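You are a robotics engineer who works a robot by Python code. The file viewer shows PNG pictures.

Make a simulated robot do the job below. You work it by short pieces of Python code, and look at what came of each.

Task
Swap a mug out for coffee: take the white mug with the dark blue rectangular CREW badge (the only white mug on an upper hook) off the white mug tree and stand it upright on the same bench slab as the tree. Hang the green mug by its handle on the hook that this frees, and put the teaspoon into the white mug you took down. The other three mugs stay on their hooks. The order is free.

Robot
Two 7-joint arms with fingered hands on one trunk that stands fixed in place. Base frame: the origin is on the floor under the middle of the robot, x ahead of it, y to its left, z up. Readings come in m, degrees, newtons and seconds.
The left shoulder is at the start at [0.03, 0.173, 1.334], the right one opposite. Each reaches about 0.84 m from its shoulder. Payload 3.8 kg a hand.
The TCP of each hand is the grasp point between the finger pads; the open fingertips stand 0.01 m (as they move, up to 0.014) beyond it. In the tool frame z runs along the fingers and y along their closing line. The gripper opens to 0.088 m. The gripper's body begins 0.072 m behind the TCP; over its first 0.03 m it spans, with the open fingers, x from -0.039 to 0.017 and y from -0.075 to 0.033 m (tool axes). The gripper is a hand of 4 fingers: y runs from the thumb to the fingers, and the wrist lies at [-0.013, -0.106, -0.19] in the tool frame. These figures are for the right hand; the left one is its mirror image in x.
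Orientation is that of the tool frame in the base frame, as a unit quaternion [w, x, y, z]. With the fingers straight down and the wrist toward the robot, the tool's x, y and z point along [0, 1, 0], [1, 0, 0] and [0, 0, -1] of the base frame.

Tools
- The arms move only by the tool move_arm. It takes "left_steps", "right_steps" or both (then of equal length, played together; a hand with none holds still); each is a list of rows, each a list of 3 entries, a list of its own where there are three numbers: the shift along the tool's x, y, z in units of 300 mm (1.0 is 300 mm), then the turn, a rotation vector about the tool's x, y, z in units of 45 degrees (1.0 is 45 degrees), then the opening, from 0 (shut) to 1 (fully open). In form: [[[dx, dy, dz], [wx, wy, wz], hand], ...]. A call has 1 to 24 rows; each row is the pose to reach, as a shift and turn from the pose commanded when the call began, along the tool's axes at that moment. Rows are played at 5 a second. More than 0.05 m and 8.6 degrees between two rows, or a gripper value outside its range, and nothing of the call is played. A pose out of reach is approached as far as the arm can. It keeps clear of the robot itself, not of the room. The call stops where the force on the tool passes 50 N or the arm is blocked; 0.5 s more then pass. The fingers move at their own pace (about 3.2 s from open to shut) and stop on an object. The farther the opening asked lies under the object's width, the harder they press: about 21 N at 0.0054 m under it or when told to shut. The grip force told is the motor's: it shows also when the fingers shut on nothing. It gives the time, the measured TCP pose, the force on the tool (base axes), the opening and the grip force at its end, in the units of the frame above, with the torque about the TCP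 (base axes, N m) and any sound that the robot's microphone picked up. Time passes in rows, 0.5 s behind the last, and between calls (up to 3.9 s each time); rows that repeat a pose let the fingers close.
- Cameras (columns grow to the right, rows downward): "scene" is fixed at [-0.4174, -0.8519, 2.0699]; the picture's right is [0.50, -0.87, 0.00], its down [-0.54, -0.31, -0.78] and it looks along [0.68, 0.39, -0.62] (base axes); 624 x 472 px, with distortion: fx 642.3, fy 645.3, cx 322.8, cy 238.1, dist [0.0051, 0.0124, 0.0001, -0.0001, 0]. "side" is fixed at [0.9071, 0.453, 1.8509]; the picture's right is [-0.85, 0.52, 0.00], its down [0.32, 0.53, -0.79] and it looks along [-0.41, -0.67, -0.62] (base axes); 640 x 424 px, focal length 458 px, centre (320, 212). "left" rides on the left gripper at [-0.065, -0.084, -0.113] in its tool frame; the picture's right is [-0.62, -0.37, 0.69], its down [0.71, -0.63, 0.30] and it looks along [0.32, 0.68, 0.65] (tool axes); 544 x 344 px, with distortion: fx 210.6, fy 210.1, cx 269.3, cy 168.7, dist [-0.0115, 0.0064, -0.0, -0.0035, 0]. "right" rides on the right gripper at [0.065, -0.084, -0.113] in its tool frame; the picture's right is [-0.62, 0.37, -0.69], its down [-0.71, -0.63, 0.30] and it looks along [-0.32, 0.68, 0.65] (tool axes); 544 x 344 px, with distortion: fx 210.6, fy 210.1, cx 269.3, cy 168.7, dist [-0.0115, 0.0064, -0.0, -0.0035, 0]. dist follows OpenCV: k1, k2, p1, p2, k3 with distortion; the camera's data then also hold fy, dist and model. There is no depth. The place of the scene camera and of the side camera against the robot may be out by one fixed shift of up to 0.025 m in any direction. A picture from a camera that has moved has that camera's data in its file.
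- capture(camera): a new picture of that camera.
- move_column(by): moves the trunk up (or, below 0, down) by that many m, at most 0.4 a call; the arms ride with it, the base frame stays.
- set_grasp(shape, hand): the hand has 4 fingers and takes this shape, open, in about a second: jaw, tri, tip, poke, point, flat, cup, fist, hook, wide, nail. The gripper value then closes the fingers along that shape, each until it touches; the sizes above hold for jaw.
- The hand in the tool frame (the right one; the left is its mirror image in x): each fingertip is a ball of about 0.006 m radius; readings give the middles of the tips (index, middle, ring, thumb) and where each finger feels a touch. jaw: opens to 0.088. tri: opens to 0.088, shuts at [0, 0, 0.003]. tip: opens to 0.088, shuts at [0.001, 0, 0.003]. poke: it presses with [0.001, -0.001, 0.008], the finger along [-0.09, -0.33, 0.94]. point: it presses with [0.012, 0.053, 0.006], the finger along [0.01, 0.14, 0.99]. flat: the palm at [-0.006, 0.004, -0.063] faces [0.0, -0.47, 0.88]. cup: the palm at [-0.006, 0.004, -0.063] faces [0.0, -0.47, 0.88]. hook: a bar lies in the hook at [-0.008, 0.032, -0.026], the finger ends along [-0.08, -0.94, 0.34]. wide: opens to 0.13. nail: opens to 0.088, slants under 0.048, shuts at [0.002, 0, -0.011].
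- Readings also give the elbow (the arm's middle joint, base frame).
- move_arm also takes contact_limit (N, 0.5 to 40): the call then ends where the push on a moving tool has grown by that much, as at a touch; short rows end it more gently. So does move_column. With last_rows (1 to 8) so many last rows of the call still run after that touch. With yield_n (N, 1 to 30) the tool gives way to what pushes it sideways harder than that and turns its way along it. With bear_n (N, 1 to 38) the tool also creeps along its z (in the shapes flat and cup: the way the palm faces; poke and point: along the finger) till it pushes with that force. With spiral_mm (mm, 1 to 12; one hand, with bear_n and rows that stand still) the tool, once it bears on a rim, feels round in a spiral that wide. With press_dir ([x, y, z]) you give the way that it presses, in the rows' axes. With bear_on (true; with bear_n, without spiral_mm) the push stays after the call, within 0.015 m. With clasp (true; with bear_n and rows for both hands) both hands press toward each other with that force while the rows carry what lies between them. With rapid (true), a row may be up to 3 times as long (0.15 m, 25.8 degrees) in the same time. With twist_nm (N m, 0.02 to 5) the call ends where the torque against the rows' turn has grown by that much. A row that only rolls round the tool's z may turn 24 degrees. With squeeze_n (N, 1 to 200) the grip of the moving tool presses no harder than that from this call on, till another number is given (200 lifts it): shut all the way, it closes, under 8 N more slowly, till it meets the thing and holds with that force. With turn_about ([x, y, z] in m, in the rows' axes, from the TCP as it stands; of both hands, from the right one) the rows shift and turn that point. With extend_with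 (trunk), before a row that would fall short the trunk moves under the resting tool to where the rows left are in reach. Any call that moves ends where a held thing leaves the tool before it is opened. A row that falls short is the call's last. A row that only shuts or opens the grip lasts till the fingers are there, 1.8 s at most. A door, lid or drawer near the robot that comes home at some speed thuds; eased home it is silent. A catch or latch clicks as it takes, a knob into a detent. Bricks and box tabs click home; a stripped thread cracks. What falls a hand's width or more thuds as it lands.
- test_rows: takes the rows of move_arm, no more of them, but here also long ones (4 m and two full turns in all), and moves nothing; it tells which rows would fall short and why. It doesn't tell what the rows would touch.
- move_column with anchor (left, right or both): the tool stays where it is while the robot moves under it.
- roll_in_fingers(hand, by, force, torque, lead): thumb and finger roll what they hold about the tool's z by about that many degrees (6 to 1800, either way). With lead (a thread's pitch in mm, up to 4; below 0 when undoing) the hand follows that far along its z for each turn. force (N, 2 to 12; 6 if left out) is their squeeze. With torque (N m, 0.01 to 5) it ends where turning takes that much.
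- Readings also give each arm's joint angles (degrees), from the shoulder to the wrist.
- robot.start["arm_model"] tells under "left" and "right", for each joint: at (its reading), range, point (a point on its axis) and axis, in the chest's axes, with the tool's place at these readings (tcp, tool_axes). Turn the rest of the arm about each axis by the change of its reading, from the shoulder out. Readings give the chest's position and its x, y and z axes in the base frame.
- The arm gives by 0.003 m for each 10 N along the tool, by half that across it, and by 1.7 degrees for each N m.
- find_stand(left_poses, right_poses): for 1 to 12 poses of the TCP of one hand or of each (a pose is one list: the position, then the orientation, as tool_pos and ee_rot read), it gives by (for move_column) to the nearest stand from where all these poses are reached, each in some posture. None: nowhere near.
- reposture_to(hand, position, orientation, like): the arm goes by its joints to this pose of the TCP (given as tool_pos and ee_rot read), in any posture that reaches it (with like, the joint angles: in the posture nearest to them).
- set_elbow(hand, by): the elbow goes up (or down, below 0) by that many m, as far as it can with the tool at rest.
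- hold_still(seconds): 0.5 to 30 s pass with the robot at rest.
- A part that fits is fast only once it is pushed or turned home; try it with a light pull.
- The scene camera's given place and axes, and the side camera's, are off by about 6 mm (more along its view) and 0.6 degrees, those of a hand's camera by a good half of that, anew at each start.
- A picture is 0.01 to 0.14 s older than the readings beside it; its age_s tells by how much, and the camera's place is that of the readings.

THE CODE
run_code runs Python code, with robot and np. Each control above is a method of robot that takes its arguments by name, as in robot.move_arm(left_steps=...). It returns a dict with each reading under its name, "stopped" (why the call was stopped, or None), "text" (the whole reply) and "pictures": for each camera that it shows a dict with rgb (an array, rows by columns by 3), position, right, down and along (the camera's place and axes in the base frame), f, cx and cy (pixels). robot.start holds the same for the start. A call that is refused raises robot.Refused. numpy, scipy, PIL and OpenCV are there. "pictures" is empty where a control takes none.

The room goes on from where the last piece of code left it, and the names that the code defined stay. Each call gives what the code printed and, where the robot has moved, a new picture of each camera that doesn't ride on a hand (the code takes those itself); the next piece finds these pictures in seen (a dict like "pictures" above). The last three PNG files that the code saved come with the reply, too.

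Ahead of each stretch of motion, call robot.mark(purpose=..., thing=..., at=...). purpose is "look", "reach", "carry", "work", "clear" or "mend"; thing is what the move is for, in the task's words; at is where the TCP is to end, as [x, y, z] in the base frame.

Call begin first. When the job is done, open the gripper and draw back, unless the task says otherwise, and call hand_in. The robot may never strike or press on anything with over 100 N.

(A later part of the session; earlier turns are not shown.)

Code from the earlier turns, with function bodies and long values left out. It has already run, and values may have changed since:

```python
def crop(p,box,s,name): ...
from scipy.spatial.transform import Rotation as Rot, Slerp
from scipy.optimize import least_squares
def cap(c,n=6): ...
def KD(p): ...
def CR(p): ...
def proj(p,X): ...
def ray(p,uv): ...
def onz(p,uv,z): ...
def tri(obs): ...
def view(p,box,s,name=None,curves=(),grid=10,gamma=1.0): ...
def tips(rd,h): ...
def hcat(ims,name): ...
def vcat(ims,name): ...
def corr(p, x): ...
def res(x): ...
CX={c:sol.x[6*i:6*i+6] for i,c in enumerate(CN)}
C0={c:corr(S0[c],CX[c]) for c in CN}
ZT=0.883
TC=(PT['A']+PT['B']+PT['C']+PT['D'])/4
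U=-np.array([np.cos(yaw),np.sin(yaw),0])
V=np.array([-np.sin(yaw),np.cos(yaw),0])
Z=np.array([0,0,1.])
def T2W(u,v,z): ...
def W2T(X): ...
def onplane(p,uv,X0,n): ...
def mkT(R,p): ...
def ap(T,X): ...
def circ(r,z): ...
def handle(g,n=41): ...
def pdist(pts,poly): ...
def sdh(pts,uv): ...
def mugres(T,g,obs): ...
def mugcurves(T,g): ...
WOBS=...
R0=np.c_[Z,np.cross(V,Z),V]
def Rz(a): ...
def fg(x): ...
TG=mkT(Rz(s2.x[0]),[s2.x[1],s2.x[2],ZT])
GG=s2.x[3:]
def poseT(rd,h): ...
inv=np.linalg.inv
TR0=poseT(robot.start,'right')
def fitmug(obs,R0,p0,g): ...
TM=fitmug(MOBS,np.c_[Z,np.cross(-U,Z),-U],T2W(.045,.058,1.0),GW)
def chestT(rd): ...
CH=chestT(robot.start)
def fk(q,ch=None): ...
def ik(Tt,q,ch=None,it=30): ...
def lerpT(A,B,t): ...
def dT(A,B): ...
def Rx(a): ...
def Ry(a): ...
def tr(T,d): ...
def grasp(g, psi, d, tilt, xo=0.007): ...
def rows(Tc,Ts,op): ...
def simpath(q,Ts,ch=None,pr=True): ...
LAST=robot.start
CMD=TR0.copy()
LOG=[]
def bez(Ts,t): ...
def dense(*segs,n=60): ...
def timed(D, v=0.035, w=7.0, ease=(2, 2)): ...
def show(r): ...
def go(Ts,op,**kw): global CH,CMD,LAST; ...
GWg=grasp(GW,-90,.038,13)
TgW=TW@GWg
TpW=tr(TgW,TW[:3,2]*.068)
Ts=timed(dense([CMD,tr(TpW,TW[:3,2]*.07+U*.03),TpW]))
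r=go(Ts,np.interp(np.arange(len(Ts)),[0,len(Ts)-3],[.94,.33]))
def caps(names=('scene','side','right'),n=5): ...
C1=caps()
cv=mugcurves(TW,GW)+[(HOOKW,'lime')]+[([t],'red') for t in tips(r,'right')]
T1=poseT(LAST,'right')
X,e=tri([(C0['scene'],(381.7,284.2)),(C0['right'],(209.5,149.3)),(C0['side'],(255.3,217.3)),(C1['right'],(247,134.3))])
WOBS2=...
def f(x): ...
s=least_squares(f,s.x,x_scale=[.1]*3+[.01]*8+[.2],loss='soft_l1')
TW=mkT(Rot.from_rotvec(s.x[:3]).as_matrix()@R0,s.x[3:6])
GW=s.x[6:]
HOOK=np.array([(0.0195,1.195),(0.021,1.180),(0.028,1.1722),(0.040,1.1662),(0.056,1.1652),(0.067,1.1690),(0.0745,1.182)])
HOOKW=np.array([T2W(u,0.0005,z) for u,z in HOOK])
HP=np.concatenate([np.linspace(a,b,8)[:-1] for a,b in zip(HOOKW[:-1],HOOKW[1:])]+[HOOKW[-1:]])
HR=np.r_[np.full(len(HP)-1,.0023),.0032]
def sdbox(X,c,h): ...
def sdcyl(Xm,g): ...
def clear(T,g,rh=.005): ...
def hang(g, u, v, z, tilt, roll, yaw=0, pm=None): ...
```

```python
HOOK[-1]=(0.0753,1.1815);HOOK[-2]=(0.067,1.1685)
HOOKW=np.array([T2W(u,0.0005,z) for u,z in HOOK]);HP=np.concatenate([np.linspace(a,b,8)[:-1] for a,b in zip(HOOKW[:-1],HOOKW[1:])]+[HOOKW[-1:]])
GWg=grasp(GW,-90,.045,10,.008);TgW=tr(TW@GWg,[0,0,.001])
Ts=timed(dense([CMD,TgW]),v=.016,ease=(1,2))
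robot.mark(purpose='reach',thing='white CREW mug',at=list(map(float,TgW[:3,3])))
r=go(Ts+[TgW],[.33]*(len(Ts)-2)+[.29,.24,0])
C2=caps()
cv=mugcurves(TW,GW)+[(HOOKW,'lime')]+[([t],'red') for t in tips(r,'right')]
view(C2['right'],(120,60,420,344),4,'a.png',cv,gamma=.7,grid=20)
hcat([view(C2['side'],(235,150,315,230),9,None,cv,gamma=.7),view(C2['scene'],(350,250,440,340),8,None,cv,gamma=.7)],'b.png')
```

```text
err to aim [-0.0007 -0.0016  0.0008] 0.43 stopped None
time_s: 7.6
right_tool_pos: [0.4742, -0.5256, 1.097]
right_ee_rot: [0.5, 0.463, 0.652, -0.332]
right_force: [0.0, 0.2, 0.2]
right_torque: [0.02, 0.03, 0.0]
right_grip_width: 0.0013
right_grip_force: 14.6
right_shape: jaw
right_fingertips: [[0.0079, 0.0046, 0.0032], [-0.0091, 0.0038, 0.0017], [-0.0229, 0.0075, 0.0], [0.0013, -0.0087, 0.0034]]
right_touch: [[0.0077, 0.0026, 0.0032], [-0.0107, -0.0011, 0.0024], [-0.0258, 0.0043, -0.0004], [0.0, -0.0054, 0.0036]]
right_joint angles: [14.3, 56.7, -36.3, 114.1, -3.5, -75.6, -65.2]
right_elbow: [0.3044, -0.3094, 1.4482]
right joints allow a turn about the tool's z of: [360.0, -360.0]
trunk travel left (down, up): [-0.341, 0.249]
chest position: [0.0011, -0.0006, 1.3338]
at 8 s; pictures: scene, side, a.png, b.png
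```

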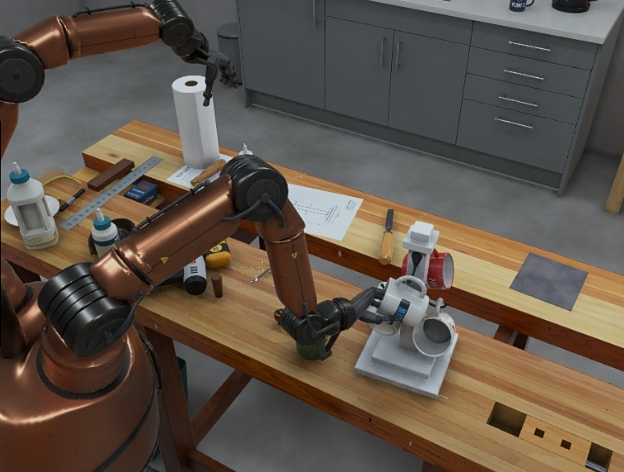

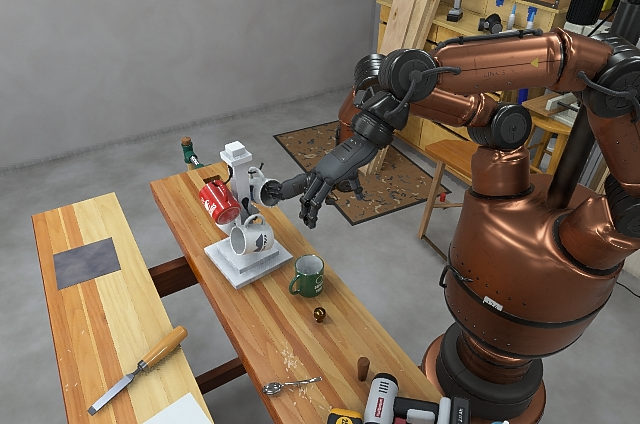

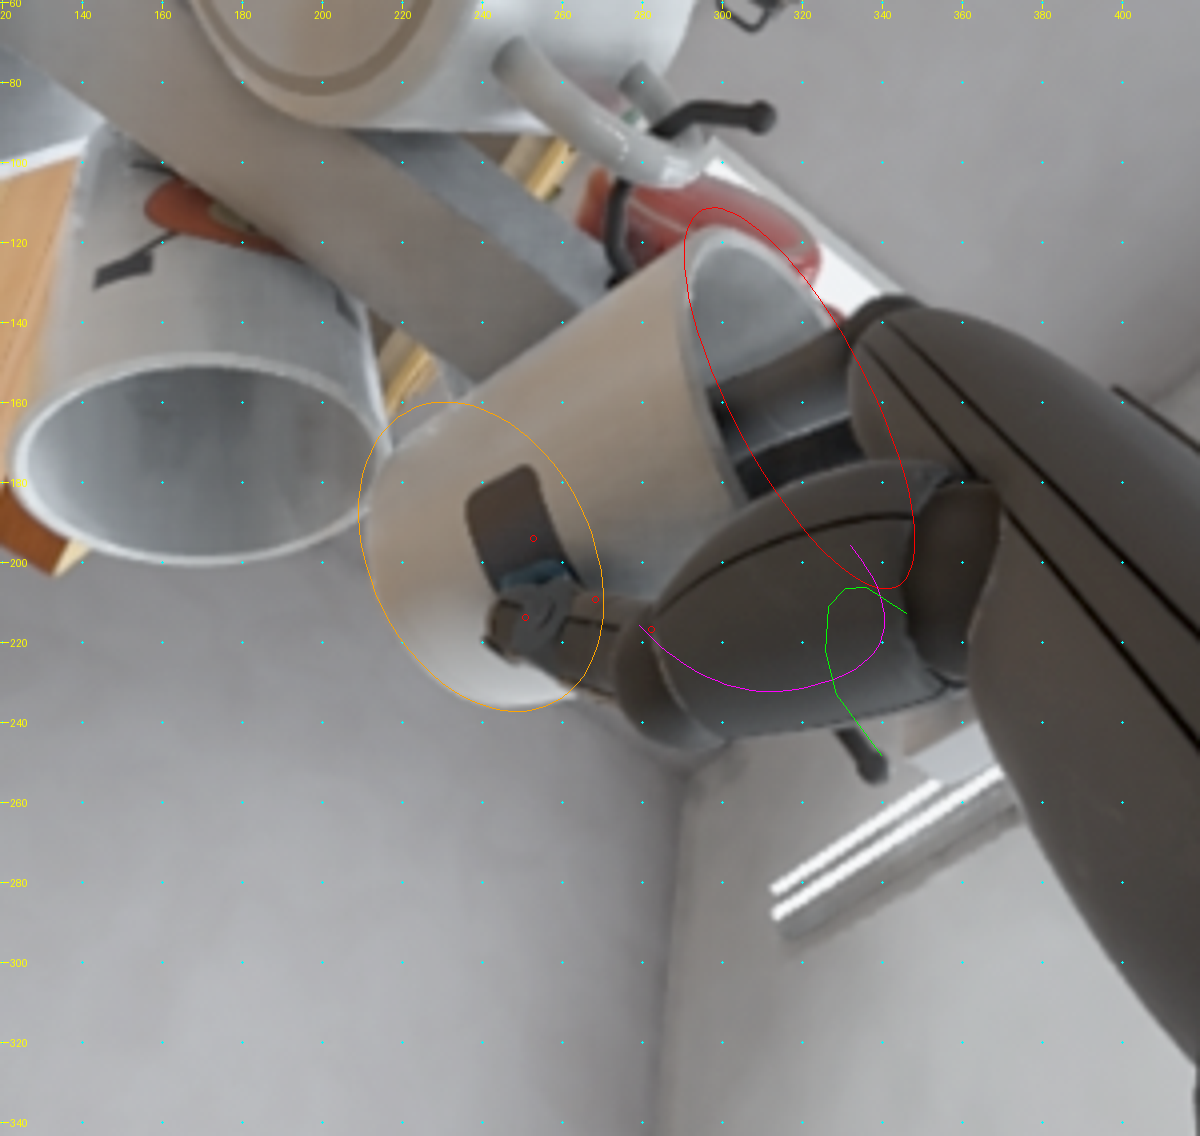

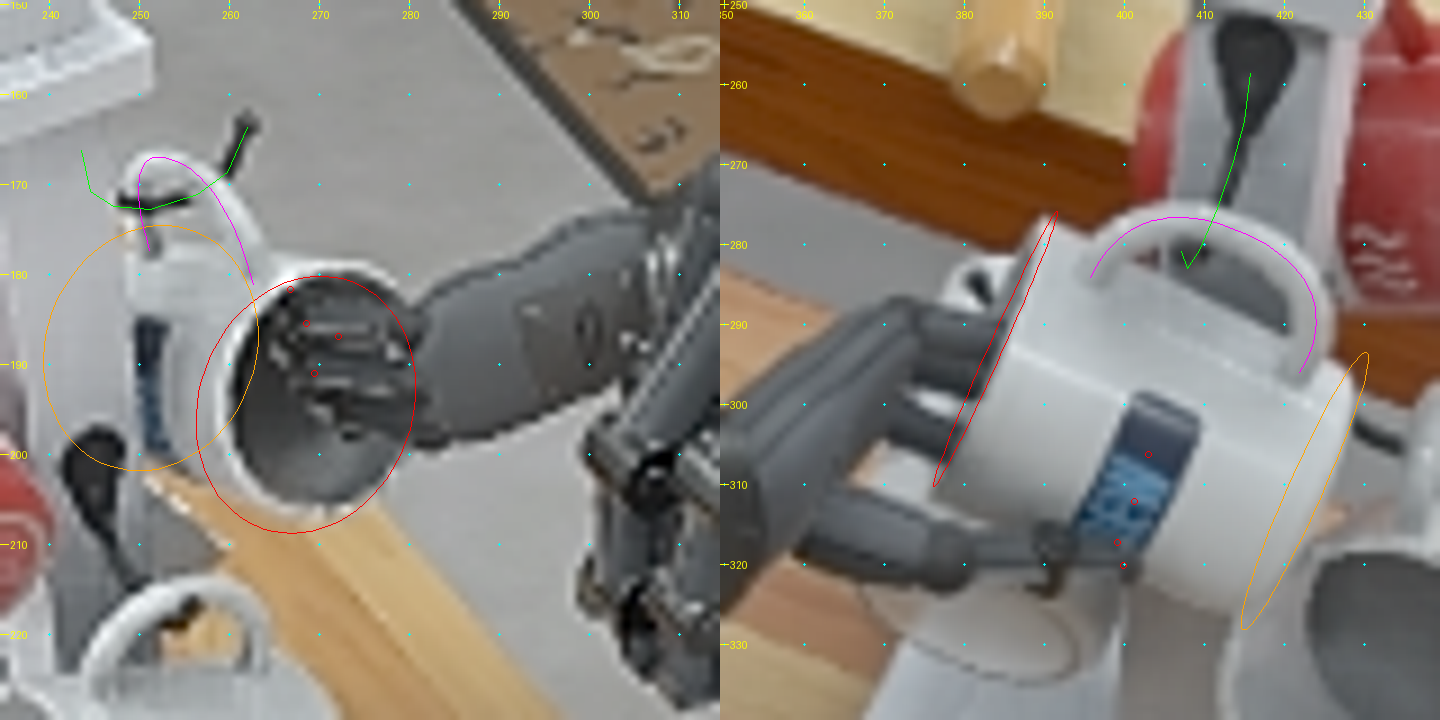

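```python
O=[(C2['right'],'rim',[(289,130),(292,119.5),(299,115.7),(308,118.5),(318,127),(325,137),(289.5,145),(294,163),(302,182)]),
(C2['right'],'sil',[(280,128),(255,145),(232,160.5),(213,175),(210,188),(212,204),(220,221),(233,232),(248,236),(258,235)]),
(C2['side'],'rim',[(258.3,194),(259.5,187),(263.5,180.7),(271,178),(277,179.7),(261,203),(268.5,207.3),(275,205.5),(279.5,200.5)]),
(C2['scene'],'sil',[(390,276),(386,285),(376,311),(385,315),(405,323),(414,326),(421,316),(428.5,300),(425,294),(410,286)]),
(C2['scene'],'han',[(395.5,283),(398.5,279),(402,277),(407,276.5),(412,277.3),(417,280),(421,284),(422.7,289),(421,296)]),
(C2['side'],'han',[(262.3,178.5),(261.3,174),(259,170.3),(255.5,167.5),(252,166.7),(249.7,168.5),(249.3,172),(251,176.5)])]
TW2=fitmug(O,TW[:3,:3],TW[:3,3],GW)
def desc(T,g):
    R=np.c_[U,V,Z].T@T[:3,:3];print('open',W2T(ap(T,[g[0]+(g[3]-.005)/2,0,g[2]])),'centre',W2T(ap(T,[0,0,g[1]/2])),'h',R[:,0],'a',R[:,2],'clear',clear(T,g))
desc(TW,GW);desc(TW2,GW)
T2=poseT(LAST,'right');print(inv(T2)@TW2)
X,e=tri([(C0['side'],(262,163)),(C0['scene'],(407.5,281)),(C0['right'],(243,176.5)),(C1['right'],(273,269.5)),(C2['right'],(337.7,250.7))]);print(W2T(X),e)
X,e=tri([(C0['scene'],(381.7,284.2)),(C0['right'],(209.5,149.3)),(C0['side'],(255.3,217.3)),(C1['right'],(247,134.3)),(C2['right'],(309.5,88.7))]);print(W2T(X),e)
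cv=mugcurves(TW2,GW)+[(HOOKW,'lime')]
hcat([view(C2['side'],(235,150,295,220),7,None,cv,0),view(C2['scene'],(365,260,440,340),6,None,cv,0),view(C2['right'],(190,100,360,270),3,None,cv,0)],'b.png')
```

```text
rms 1.1374453096801924
open [ 0.0546 -0.0048  1.1546] centre [0.0563 0.0086 1.1027] h [-0.0321 -0.2739  0.9612] a [0.0612 0.9594 0.2754] clear [ 0.002   0.0207 -0.0017  0.0307]
open [ 0.0557 -0.0052  1.1552] centre [0.0609 0.0084 1.1036] h [-0.1008 -0.2785  0.9551] a [0.1247 0.9489 0.2899] clear [0.0025 0.0199 0.0006 0.0298]
[[-0.998   0.0623 -0.0093 -0.0064]
 [ 0.0609  0.9919  0.1114  0.0271]
 [ 0.0162  0.1106 -0.9937  0.047 ]
 [ 0.      0.      0.      1.    ]]
[0.0754 0.0003 1.1816] [array([0. , 0.5]), array([-0.2, -0.1]), array([0.9, 2.1]), array([ 1.2, -0.8]), array([ 2.1, -2. ])]
[-0.0004  0.0732  1.0794] [array([0.3, 0.4]), array([0.3, 0.2]), array([0.1, 0. ]), array([0.5, 0.1]), array([ 1. , -1.5])]
at 8 s; pictures: b.png
```

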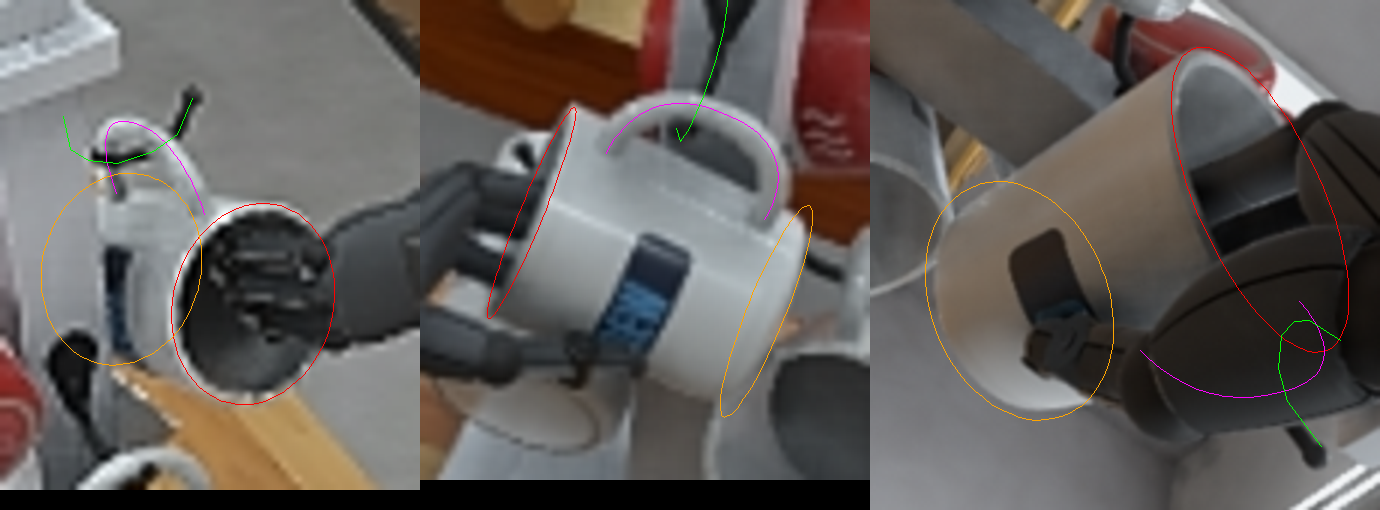

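```python
MW=inv(T2)@TW2
A=hang(GW,.061,0,1.168,17,19,2)
print(np.c_[U,V,Z].T@A[:3,:3],clear(A,GW))
Ts=timed(dense([CMD,A@inv(MW)]),v=.008,w=4,ease=(1,1))
PLACE=np.array([.615,-.235,ZT])
robot.mark(purpose='carry',thing='white CREW mug',at=[.58,-.23,.93])
r=go(Ts,0)
C3=caps();T3=poseT(r,'right')
def look3(C,T,g,name='b.png',hb=(180,80,380,300)):
    cv=mugcurves(T,g)+[(HOOKW,'lime')];ims=[]
    for c,hw,s in (('side',36,9),('scene',45,7)):
        u,v=proj(C[c],ap(T,[.015,0,.045]))[0].astype(int);ims.append(view(C[c],(u-hw,v-hw,u+hw,v+hw),s,None,cv,5 if c=='side' else 10,gamma=.7))
    vcat([hcat(ims,None),view(C['right'],hb,4,None,cv,10,gamma=.7)],name)
look3(C3,T3@MW,GW);desc(T3@MW,GW)
```

```text
[[-0.3214 -0.9449 -0.0618]
 [-0.2813  0.033   0.959 ]
 [ 0.9042 -0.3256  0.2764]] [0.0128 0.0106 0.0213 0.0318]
err to aim [-0.0003  0.0012  0.0001] 0.33 stopped None
time_s: 9.2
right_tool_pos: [0.4549, -0.5176, 1.1215]
right_ee_rot: [0.401, 0.436, 0.676, -0.438]
right_force: [1.0, 0.2, -3.0]
right_torque: [0.02, 0.09, 0.01]
right_grip_width: 0.0003
right_grip_force: 20.2
right_shape: jaw
right_fingertips: [[0.0072, 0.0043, 0.0034], [-0.0091, 0.0038, 0.0017], [-0.023, 0.0099, 0.0008], [0.0013, -0.0078, 0.0031]]
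right_touch: [[0.0078, 0.0005, 0.0027], [-0.0091, 0.0004, 0.002], [-0.0249, 0.007, 0.0012], [0.0001, -0.005, 0.0026]]
right_joint angles: [2.9, 49.6, -41.6, 119.6, 7.5, -57.3, -77.9]
right_elbow: [0.2922, -0.2745, 1.4958]
right joints allow a turn about the tool's z of: [360.0, -230.0]
trunk travel left (down, up): [-0.341, 0.249]
chest position: [0.001, -0.0005, 1.3338]
open [0.0609 0.0013 1.1678] centre [0.0785 0.015  1.1191] h [-0.3261 -0.2798  0.903 ] a [-0.0638  0.9595  0.2742] clear [0.0127 0.0111 0.0214 0.0315]
at 9 s; pictures: scene, side, b.png
```

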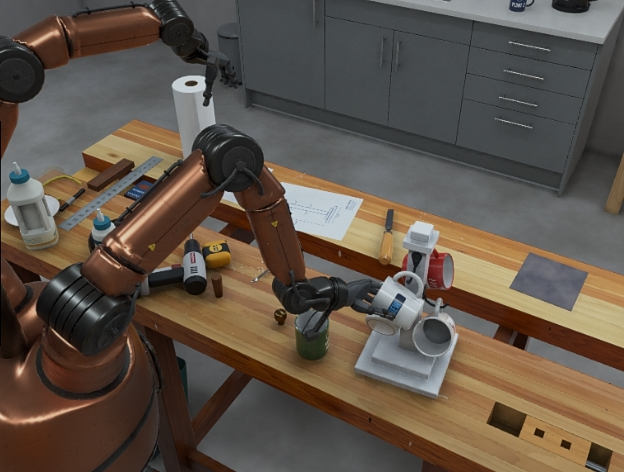

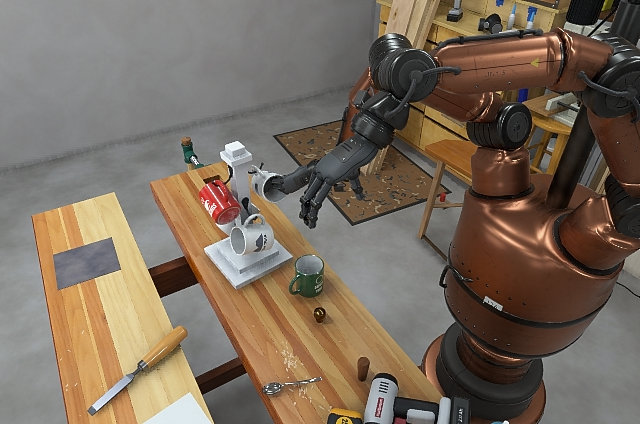

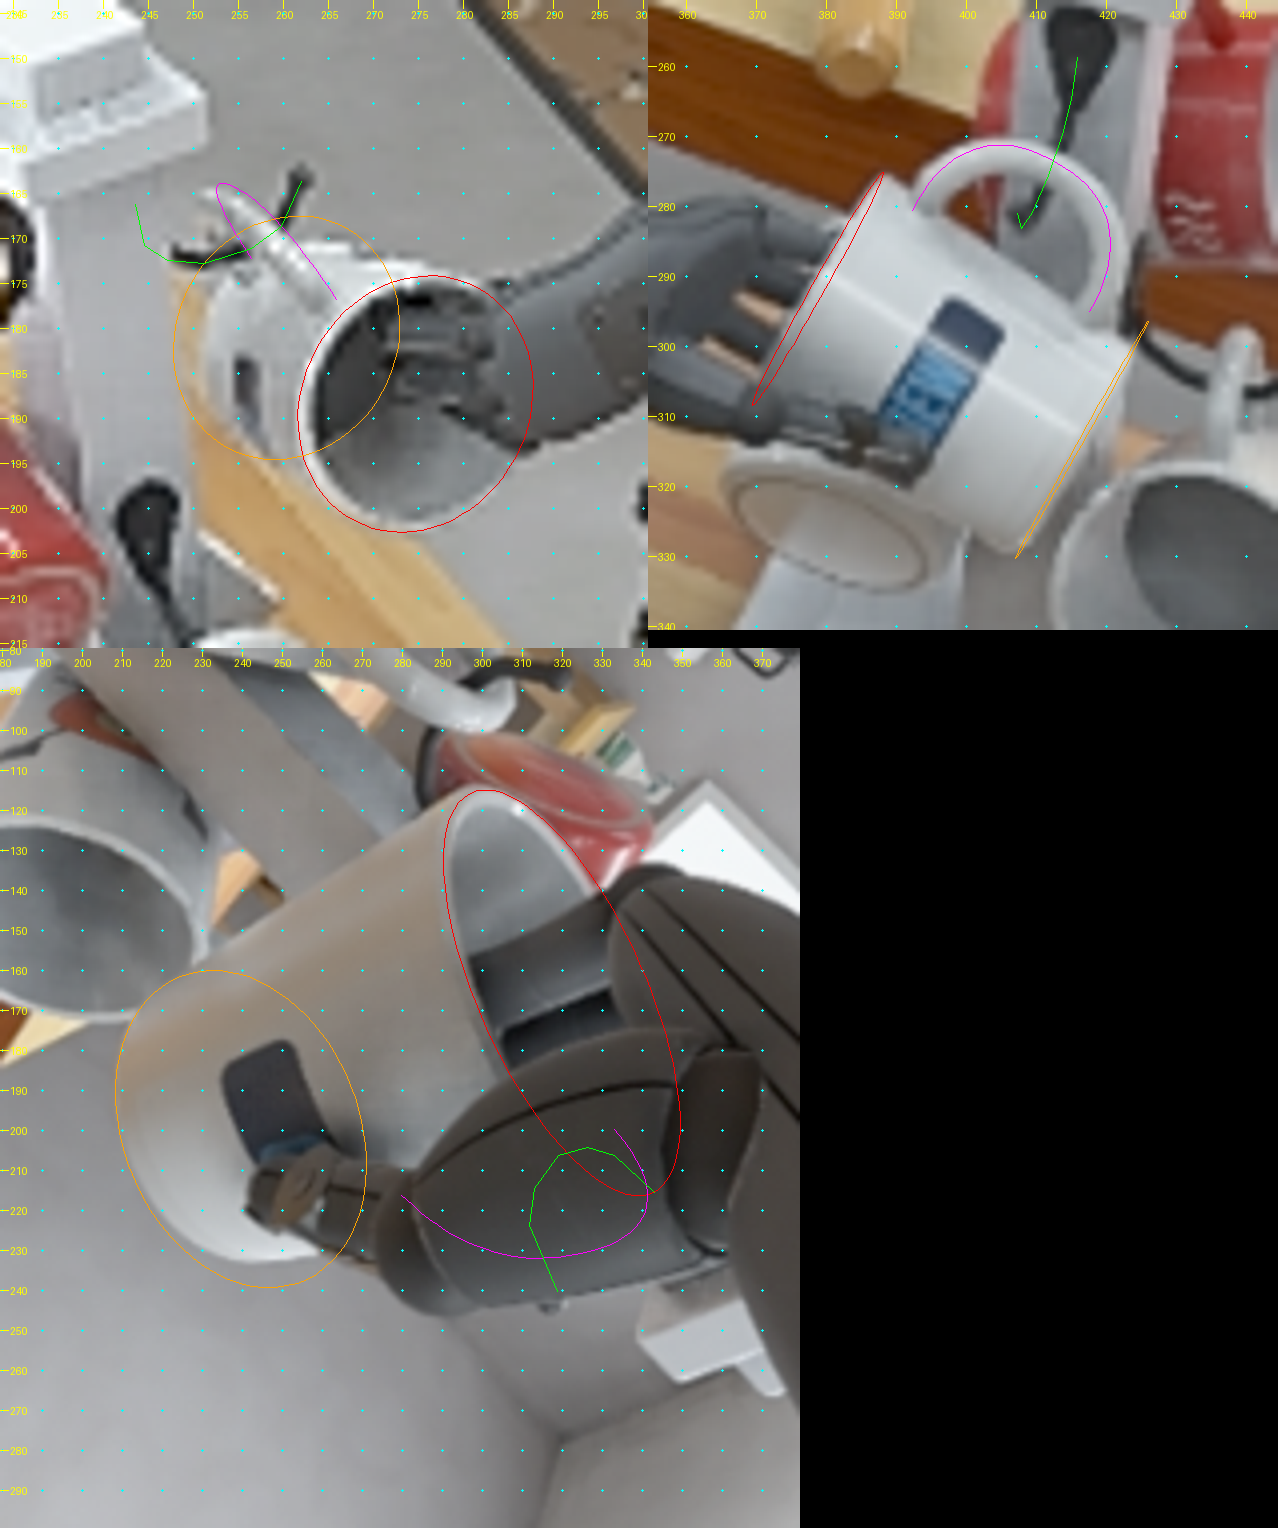

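```python
O=[(C3['right'],'rim',[(289,130),(292,119),(299,115),(308,118),(318,127),(326,138),(289.5,145),(294,163),(302,182)]),
(C3['right'],'sil',[(275,128.5),(250,146),(232,158.5),(213,174),(208.5,188),(210,202),(218,218),(231,229.5),(246,233),(256,232)]),
(C3['side'],'rim',[(261.3,190),(262.7,183),(267.5,176.7),(275,174),(264.3,198),(272,202.5),(280,200.5)]),
(C3['scene'],'sil',[(387.5,275),(380,287),(369.5,307),(395,324),(406,329.5),(415,318),(423.5,301),(410,289.5),(400,283)]),
(C3['scene'],'han',[(393.5,279.5),(396,275.5),(400,273),(406,272.3),(412,274),(417,277.5),(420,283),(420.3,289),(418.3,294.5)]),
(C3['side'],'han',[(263,176),(260,172.5),(256.5,168.7),(252.5,165.3)])]
TW3=fitmug(O,(T3@MW)[:3,:3],(T3@MW)[:3,3],GW);desc(TW3,GW);MW=inv(T3)@TW3;print(MW)
Ms=[TW3,hang(GW,.066,0,1.171,17,26,1),hang(GW,.072,0,1.177,17,28,0),hang(GW,.079,0,1.183,17,28,0),hang(GW,.10,0.002,1.194,17,27,0)]
Ks=[m@inv(MW) for m in Ms];Ks[0]=CMD
TWp=mkT(Rz(-100),PLACE);Tpl=TWp@inv(MW);Tab=tr(Tpl,[0,0,.025])
D1=dense(*[[a,b] for a,b in zip(Ks[:-1],Ks[1:])],n=10)
c1=tr(lerpT(Ks[-1],Tab,0.0),U*.05+Z*.015+V*.02);c2=lerpT(Ks[-1],Tab,.6);c2[:3,3]=[.40,-.27,1.16];c3=tr(Tab,[0,0,.17])
D2=dense([Ks[-1],c1,c2,c3,Tab])
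D=D1+D2[1:];v=np.r_[np.full(len(D1),.009),np.minimum(.04,.009+.003*np.arange(1,len(D2)))]
Ts=timed(D,v=v,w=7,ease=(1,3));print(len(Ts))
def mugpts(g): return np.concatenate([circ(g[0],z)[::3] for z in np.linspace(0,g[1],5)]+[handle(g,13)])
for T in Ts:
    M=T@MW;X=ap(M,mugpts(GW));print(T[:3,3].round(3),clear(M,GW).round(3),'green',sdcyl(ap(inv(TG),X),GG).min().round(3),pdist(X,ap(TG,handle(GG))).min().round(3),'mount',sdcyl(ap(inv(TM),X),GW).min().round(3),'cam',ap(T,[.065,-.084,-.113]).round(2))
simpath(LAST['right_joint angles'],Ts[::4]+[Tpl]);print(robot.test_rows(right_steps=rows(CMD,Ts[:24],0))['text'])
```

```text
rms 1.235118907842243
open [0.0579 0.0007 1.1645] centre [0.0794 0.0152 1.1176] h [-0.3998 -0.295   0.8678] a [-0.0648  0.9535  0.2943] clear [0.0092 0.0127 0.0225 0.0272]
[[-0.9894  0.1424 -0.0297 -0.0038]
 [ 0.1385  0.9846  0.1067  0.0268]
 [ 0.0445  0.1015 -0.9938  0.0472]
 [ 0.      0.      0.      1.    ]]
24
[ 0.452 -0.519  1.124] [0.012 0.011 0.025 0.03 ] green 0.162 0.207 mount 0.069 cam [ 0.34 -0.42  1.12]
[ 0.445 -0.519  1.13 ] [0.011 0.009 0.031 0.035] green 0.165 0.211 mount 0.075 cam [ 0.33 -0.41  1.12]
[ 0.44  -0.519  1.137] [0.01  0.008 0.037 0.039] green 0.17 0.216 mount 0.082 cam [ 0.33 -0.41  1.13]
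[ 0.433 -0.519  1.142] [0.01  0.008 0.043 0.041] green 0.174 0.221 mount 0.09 cam [ 0.32 -0.41  1.14]
[ 0.426 -0.52   1.147] [0.014 0.011 0.051 0.045] green 0.178 0.226 mount 0.097 cam [ 0.31 -0.41  1.14]
[ 0.418 -0.52   1.15 ] [0.019 0.015 0.059 0.051] green 0.182 0.23 mount 0.104 cam [ 0.31 -0.41  1.15]
[ 0.41  -0.519  1.154] [0.026 0.019 0.066 0.058] green 0.186 0.234 mount 0.111 cam [ 0.3  -0.41  1.15]
[ 0.401 -0.512  1.157] [0.032 0.027 0.076 0.066] green 0.186 0.234 mount 0.116 cam [ 0.29 -0.4   1.15]
[ 0.393 -0.49   1.159] [0.037 0.036 0.084 0.073] green 0.18 0.227 mount 0.118 cam [ 0.29 -0.38  1.16]
[ 0.394 -0.458  1.16 ] [0.045 0.046 0.086 0.076] green 0.173 0.216 mount 0.108 cam [ 0.29 -0.34  1.17]
[ 0.4   -0.428  1.158] [0.056 0.061 0.087 0.078] green 0.157 0.204 mount 0.1 cam [ 0.3  -0.31  1.18]
[ 0.409 -0.4    1.155] [0.071 0.08  0.093 0.082] green 0.137 0.184 mount 0.097 cam [ 0.32 -0.28  1.18]
[ 0.422 -0.373  1.151] [0.087 0.1   0.102 0.09 ] green 0.121 0.16 mount 0.098 cam [ 0.33 -0.25  1.19]
[ 0.436 -0.348  1.145] [0.105 0.122 0.115 0.101] green 0.112 0.138 mount 0.103 cam [ 0.35 -0.23  1.19]
[ 0.453 -0.324  1.137] [0.124 0.146 0.13  0.115] green 0.105 0.122 mount 0.106 cam [ 0.37 -0.2   1.19]
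[ 0.472 -0.301  1.128] [0.142 0.17  0.147 0.129] green 0.097 0.111 mount 0.108 cam [ 0.39 -0.18  1.19]
[ 0.493 -0.279  1.115] [0.161 0.197 0.165 0.142] green 0.09 0.107 mount 0.11 cam [ 0.42 -0.17  1.19]
[ 0.516 -0.259  1.097] [0.183 0.221 0.184 0.157] green 0.083 0.101 mount 0.114 cam [ 0.44 -0.15  1.18]
[ 0.541 -0.242  1.073] [0.208 0.241 0.2   0.17 ] green 0.068 0.08 mount 0.109 cam [ 0.47 -0.14  1.16]
[ 0.562 -0.23   1.043] [0.233 0.259 0.214 0.18 ] green 0.064 0.064 mount 0.106 cam [ 0.49 -0.13  1.14]
[ 0.578 -0.223  1.009] [0.26  0.279 0.224 0.186] green 0.076 0.057 mount 0.107 cam [ 0.51 -0.13  1.11]
[ 0.584 -0.221  0.981] [0.279 0.295 0.227 0.189] green 0.083 0.058 mount 0.112 cam [ 0.51 -0.13  1.08]
[ 0.586 -0.22   0.962] [0.292 0.305 0.228 0.19 ] green 0.085 0.06 mount 0.116 cam [ 0.52 -0.13  1.06]
[ 0.587 -0.22   0.952] [0.298 0.311 0.228 0.19 ] green 0.086 0.06 mount 0.119 cam [ 0.52 -0.13  1.05]
[  2.  50. -42. 120.   9. -57. -79.] 0.0001 tcp [ 0.452 -0.519  1.124] elb [ 0.29 -0.27  1.5 ] wr [ 0.328 -0.365  1.217]
[ -2.  46. -45. 125.  12. -55. -83.] 0.0 tcp [ 0.426 -0.52   1.147] elb [ 0.28 -0.26  1.52] wr [ 0.314 -0.359  1.242]
[ -5.  39. -45. 134.  12. -57. -81.] 0.0 tcp [ 0.393 -0.49   1.159] elb [ 0.25 -0.26  1.55] wr [ 0.283 -0.333  1.263]
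[-15.  33. -35. 136.  33. -45. -72.] 0.0 tcp [ 0.422 -0.373  1.151] elb [ 0.23 -0.23  1.58] wr [ 0.319 -0.249  1.297]
[-12.  40. -23. 123.  44. -35. -56.] 0.0 tcp [ 0.493 -0.279  1.115] elb [ 0.26 -0.22  1.56] wr [ 0.385 -0.203  1.288]
[  1.  60.  -9. 100.  38. -32. -35.] 0.0 tcp [ 0.578 -0.223  1.009] elb [ 0.33 -0.23  1.45] wr [ 0.457 -0.188  1.187]
[  7.  73.  -6.  89.  32. -34. -31.] 0.0 tcp [ 0.587 -0.22   0.927] elb [ 0.35 -0.24  1.38] wr [ 0.465 -0.188  1.105]
every row is in reach
right fingertips at the last pose, as now bent (base frame): [[0.591, -0.215, 0.949], [0.586, -0.23, 0.951], [0.588, -0.245, 0.953], [0.578, -0.217, 0.948]]
at 9 s; pictures: scene, side
```

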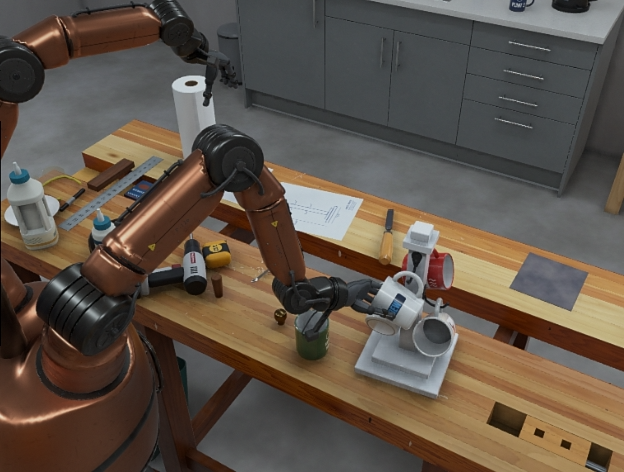

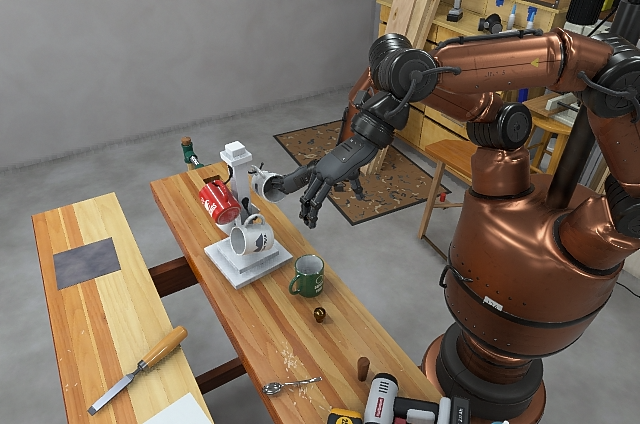

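```python
robot.mark(purpose='carry',thing='white CREW mug',at=list(map(float,Tpl[:3,3])))
r=go(Ts[:6],0,contact_limit=5)
if not r['stopped'] and abs(r['right_force'][2]+3)<2:
    r=go(Ts[6:],0)
C4=caps();T4=poseT(r,'right');look3(C4,T4@MW,GW)
```

```text
err to aim [-0.0001 -0.0002  0.0005] 0.55 stopped None
time_s: 11.6
right_tool_pos: [0.4178, -0.5199, 1.1509]
right_ee_rot: [0.374, 0.431, 0.671, -0.474]
right_force: [0.3, 0.1, -3.0]
right_torque: [0.06, 0.15, 0.03]
right_grip_width: 0.0002
right_grip_force: 20.9
right_shape: jaw
right_fingertips: [[0.0012, 0.0033, 0.003], [-0.0091, 0.0038, 0.0017], [-0.023, 0.009, 0.0008], [0.0012, -0.0075, 0.0016]]
right_touch: [[0.0015, 0.0015, 0.0022], [-0.0087, 0.001, 0.0019], [-0.0257, 0.0057, 0.0009], [-0.0001, -0.0037, 0.0027]]
right_joint angles: [-2.0, 43.9, -46.2, 126.7, 10.0, -55.5, -82.8]
right_elbow: [0.2721, -0.2637, 1.53]
right joints allow a turn about the tool's z of: [320.0, -240.0]
trunk travel left (down, up): [-0.341, 0.249]
chest position: [0.0009, -0.0006, 1.3338]
err to aim [-0.0017 -0.0004  0.0008] 0.18 stopped None
time_s: 15.7
right_tool_pos: [0.5848, -0.2206, 0.9528]
right_ee_rot: [0.052, 0.808, 0.587, 0.018]
right_force: [-0.2, 0.1, -2.9]
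right_torque: [0.06, 0.06, -0.01]
right_grip_width: 0.0003
right_grip_force: 20.8
right_shape: jaw
right_fingertips: [[0.0055, 0.006, 0.003], [-0.0104, 0.0036, 0.0018], [-0.023, 0.0071, 0.0008], [-0.0001, -0.0071, 0.0022]]
right_touch: [[0.0062, 0.0032, 0.0034], [-0.0099, -0.0004, 0.0006], [-0.0249, 0.0052, 0.0005], [-0.0012, -0.0039, 0.0025]]
right_joint angles: [5.7, 68.6, -6.8, 93.2, 33.2, -33.7, -32.1]
right_elbow: [0.3395, -0.2364, 1.4032]
right joints allow a turn about the tool's z of: [110.0, -120.0]
trunk travel left (down, up): [-0.341, 0.249]
chest position: [0.0011, -0.0004, 1.3336]
at 16 s; pictures: scene, side, b.png
```

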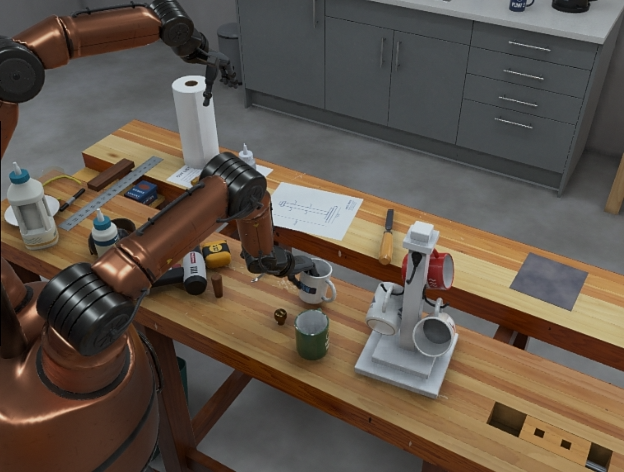

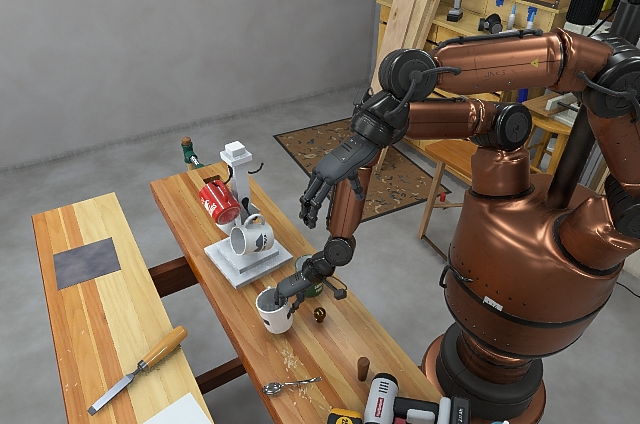

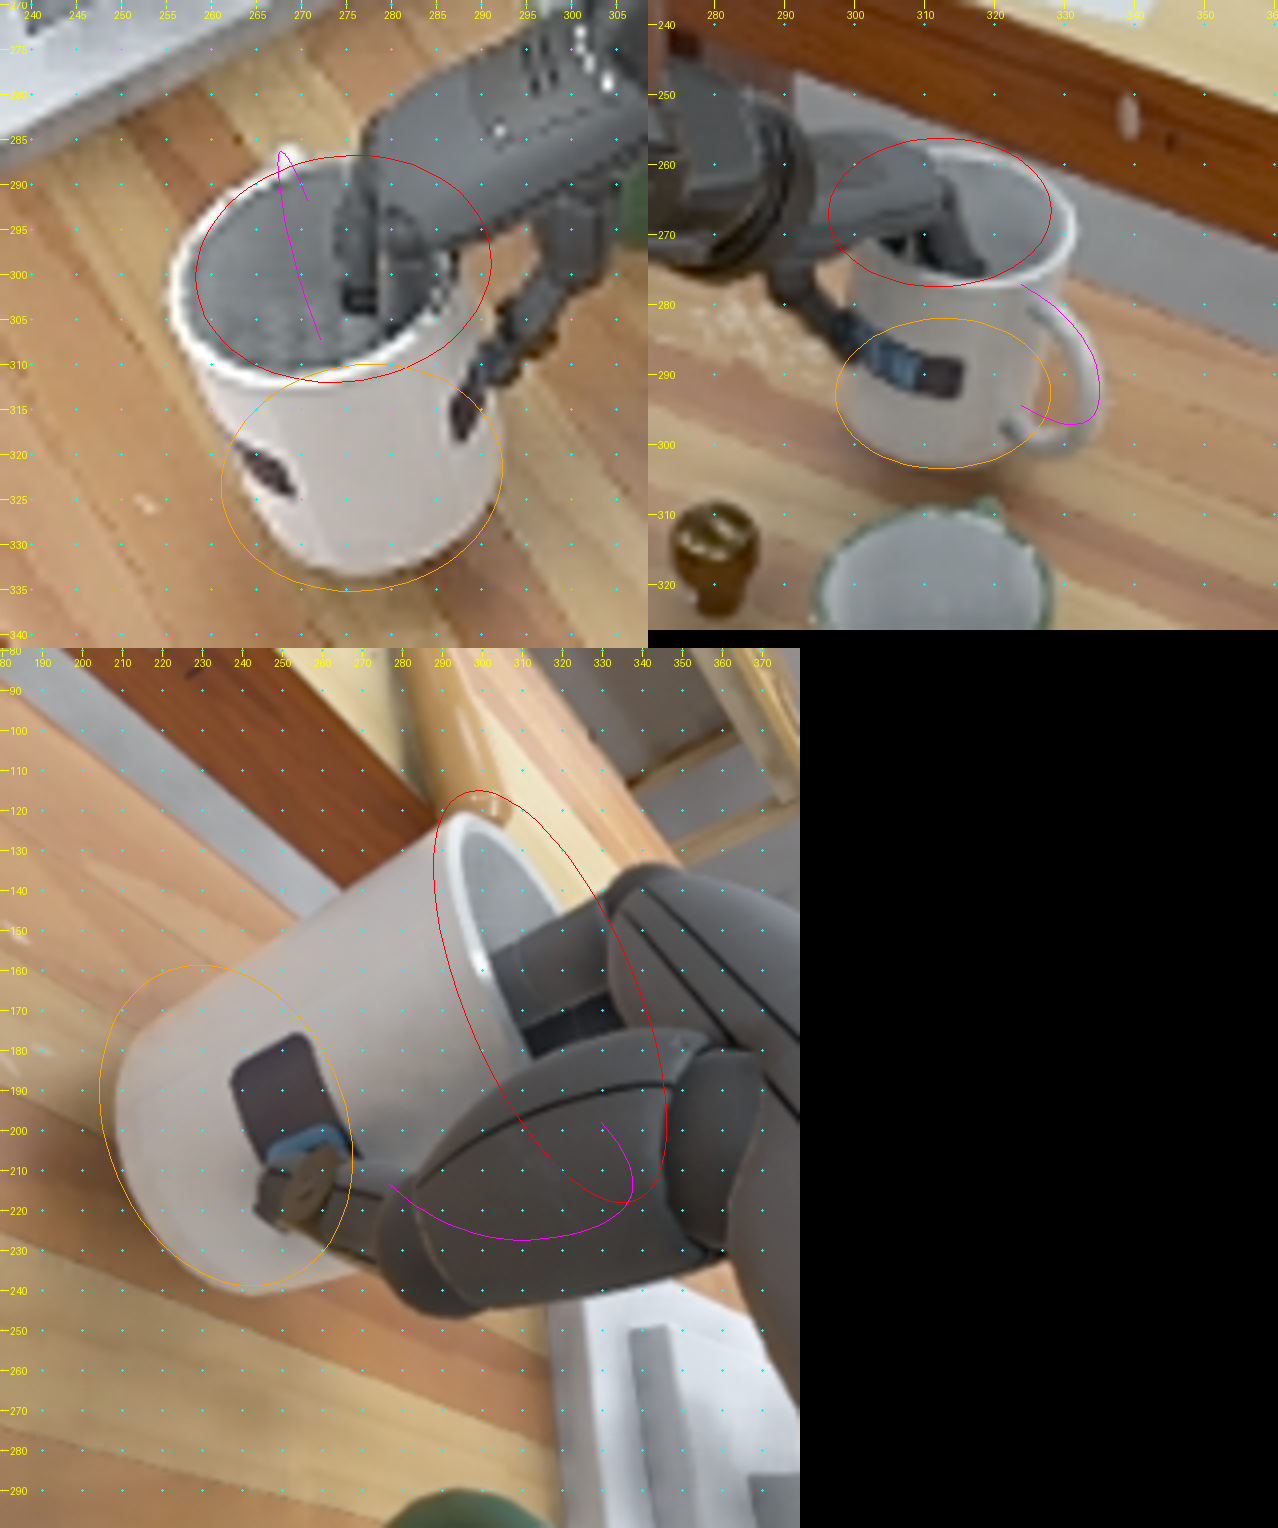

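```python
O=[(C4['right'],'rim',[(291,132),(292.5,122.5),(296,120.3),(303,123),(311,131),(319,142),(292.5,146),(298,162),(307,181)]),
(C4['right'],'sil',[(280,130),(255,146.5),(230,163),(213,176),(208.3,190),(210,207),(218,224),(230,237.5),(243,241),(262,237)]),
(C4['side'],'rim',[(255,302),(257,295),(263,289.5),(272,287),(258.5,309.3),(268,312.7),(278,310.5),(285,304.5)]),
(C4['side'],'sil',[(262,319),(266,328),(276,333.5),(285,331),(291,324.5)]),
(C4['scene'],'rim',[(313,257.3),(324,259.5),(331.7,268),(327,275.5),(316,277.7),(305,275)]),
(C4['scene'],'sil',[(297,291),(301,299.5),(311,303.3),(320,302),(298.7,278)]),
(C4['scene'],'han',[(326,279.5),(330,283),(333.5,288),(334.7,294),(332.5,298.5),(328,300),(323.5,298)]),(C4['side'],'han',[(268.5,286.7)])]
TW4=fitmug(O,(T4@MW)[:3,:3],(T4@MW)[:3,3],GW);print(TW4,np.degrees(np.arccos(TW4[2,2])));MW4=inv(T4)@TW4;print(MW4)
look3(C4,TW4,GW)
cv=[(HOOKW,'lime')]
hcat([view(C4['side'],(235,150,275,190),16,None,cv,5),view(C4['scene'],(395,250,435,295),14,None,cv,5)],'a.png')
```

```text
rms 0.8431067297140102
[[-0.2687  0.9564  0.1145  0.6082]
 [-0.9631 -0.2651 -0.0461 -0.2377]
 [-0.0137 -0.1226  0.9924  0.9057]
 [ 0.      0.      0.      1.    ]] 7.088189008969941
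[[-0.998   0.049  -0.0399 -0.0075]
 [ 0.0387  0.9732  0.2267  0.0224]
 [ 0.0499  0.2247 -0.9731  0.05  ]
 [ 0.      0.      0.      1.    ]]
at 16 s; pictures: b.png, a.png
```

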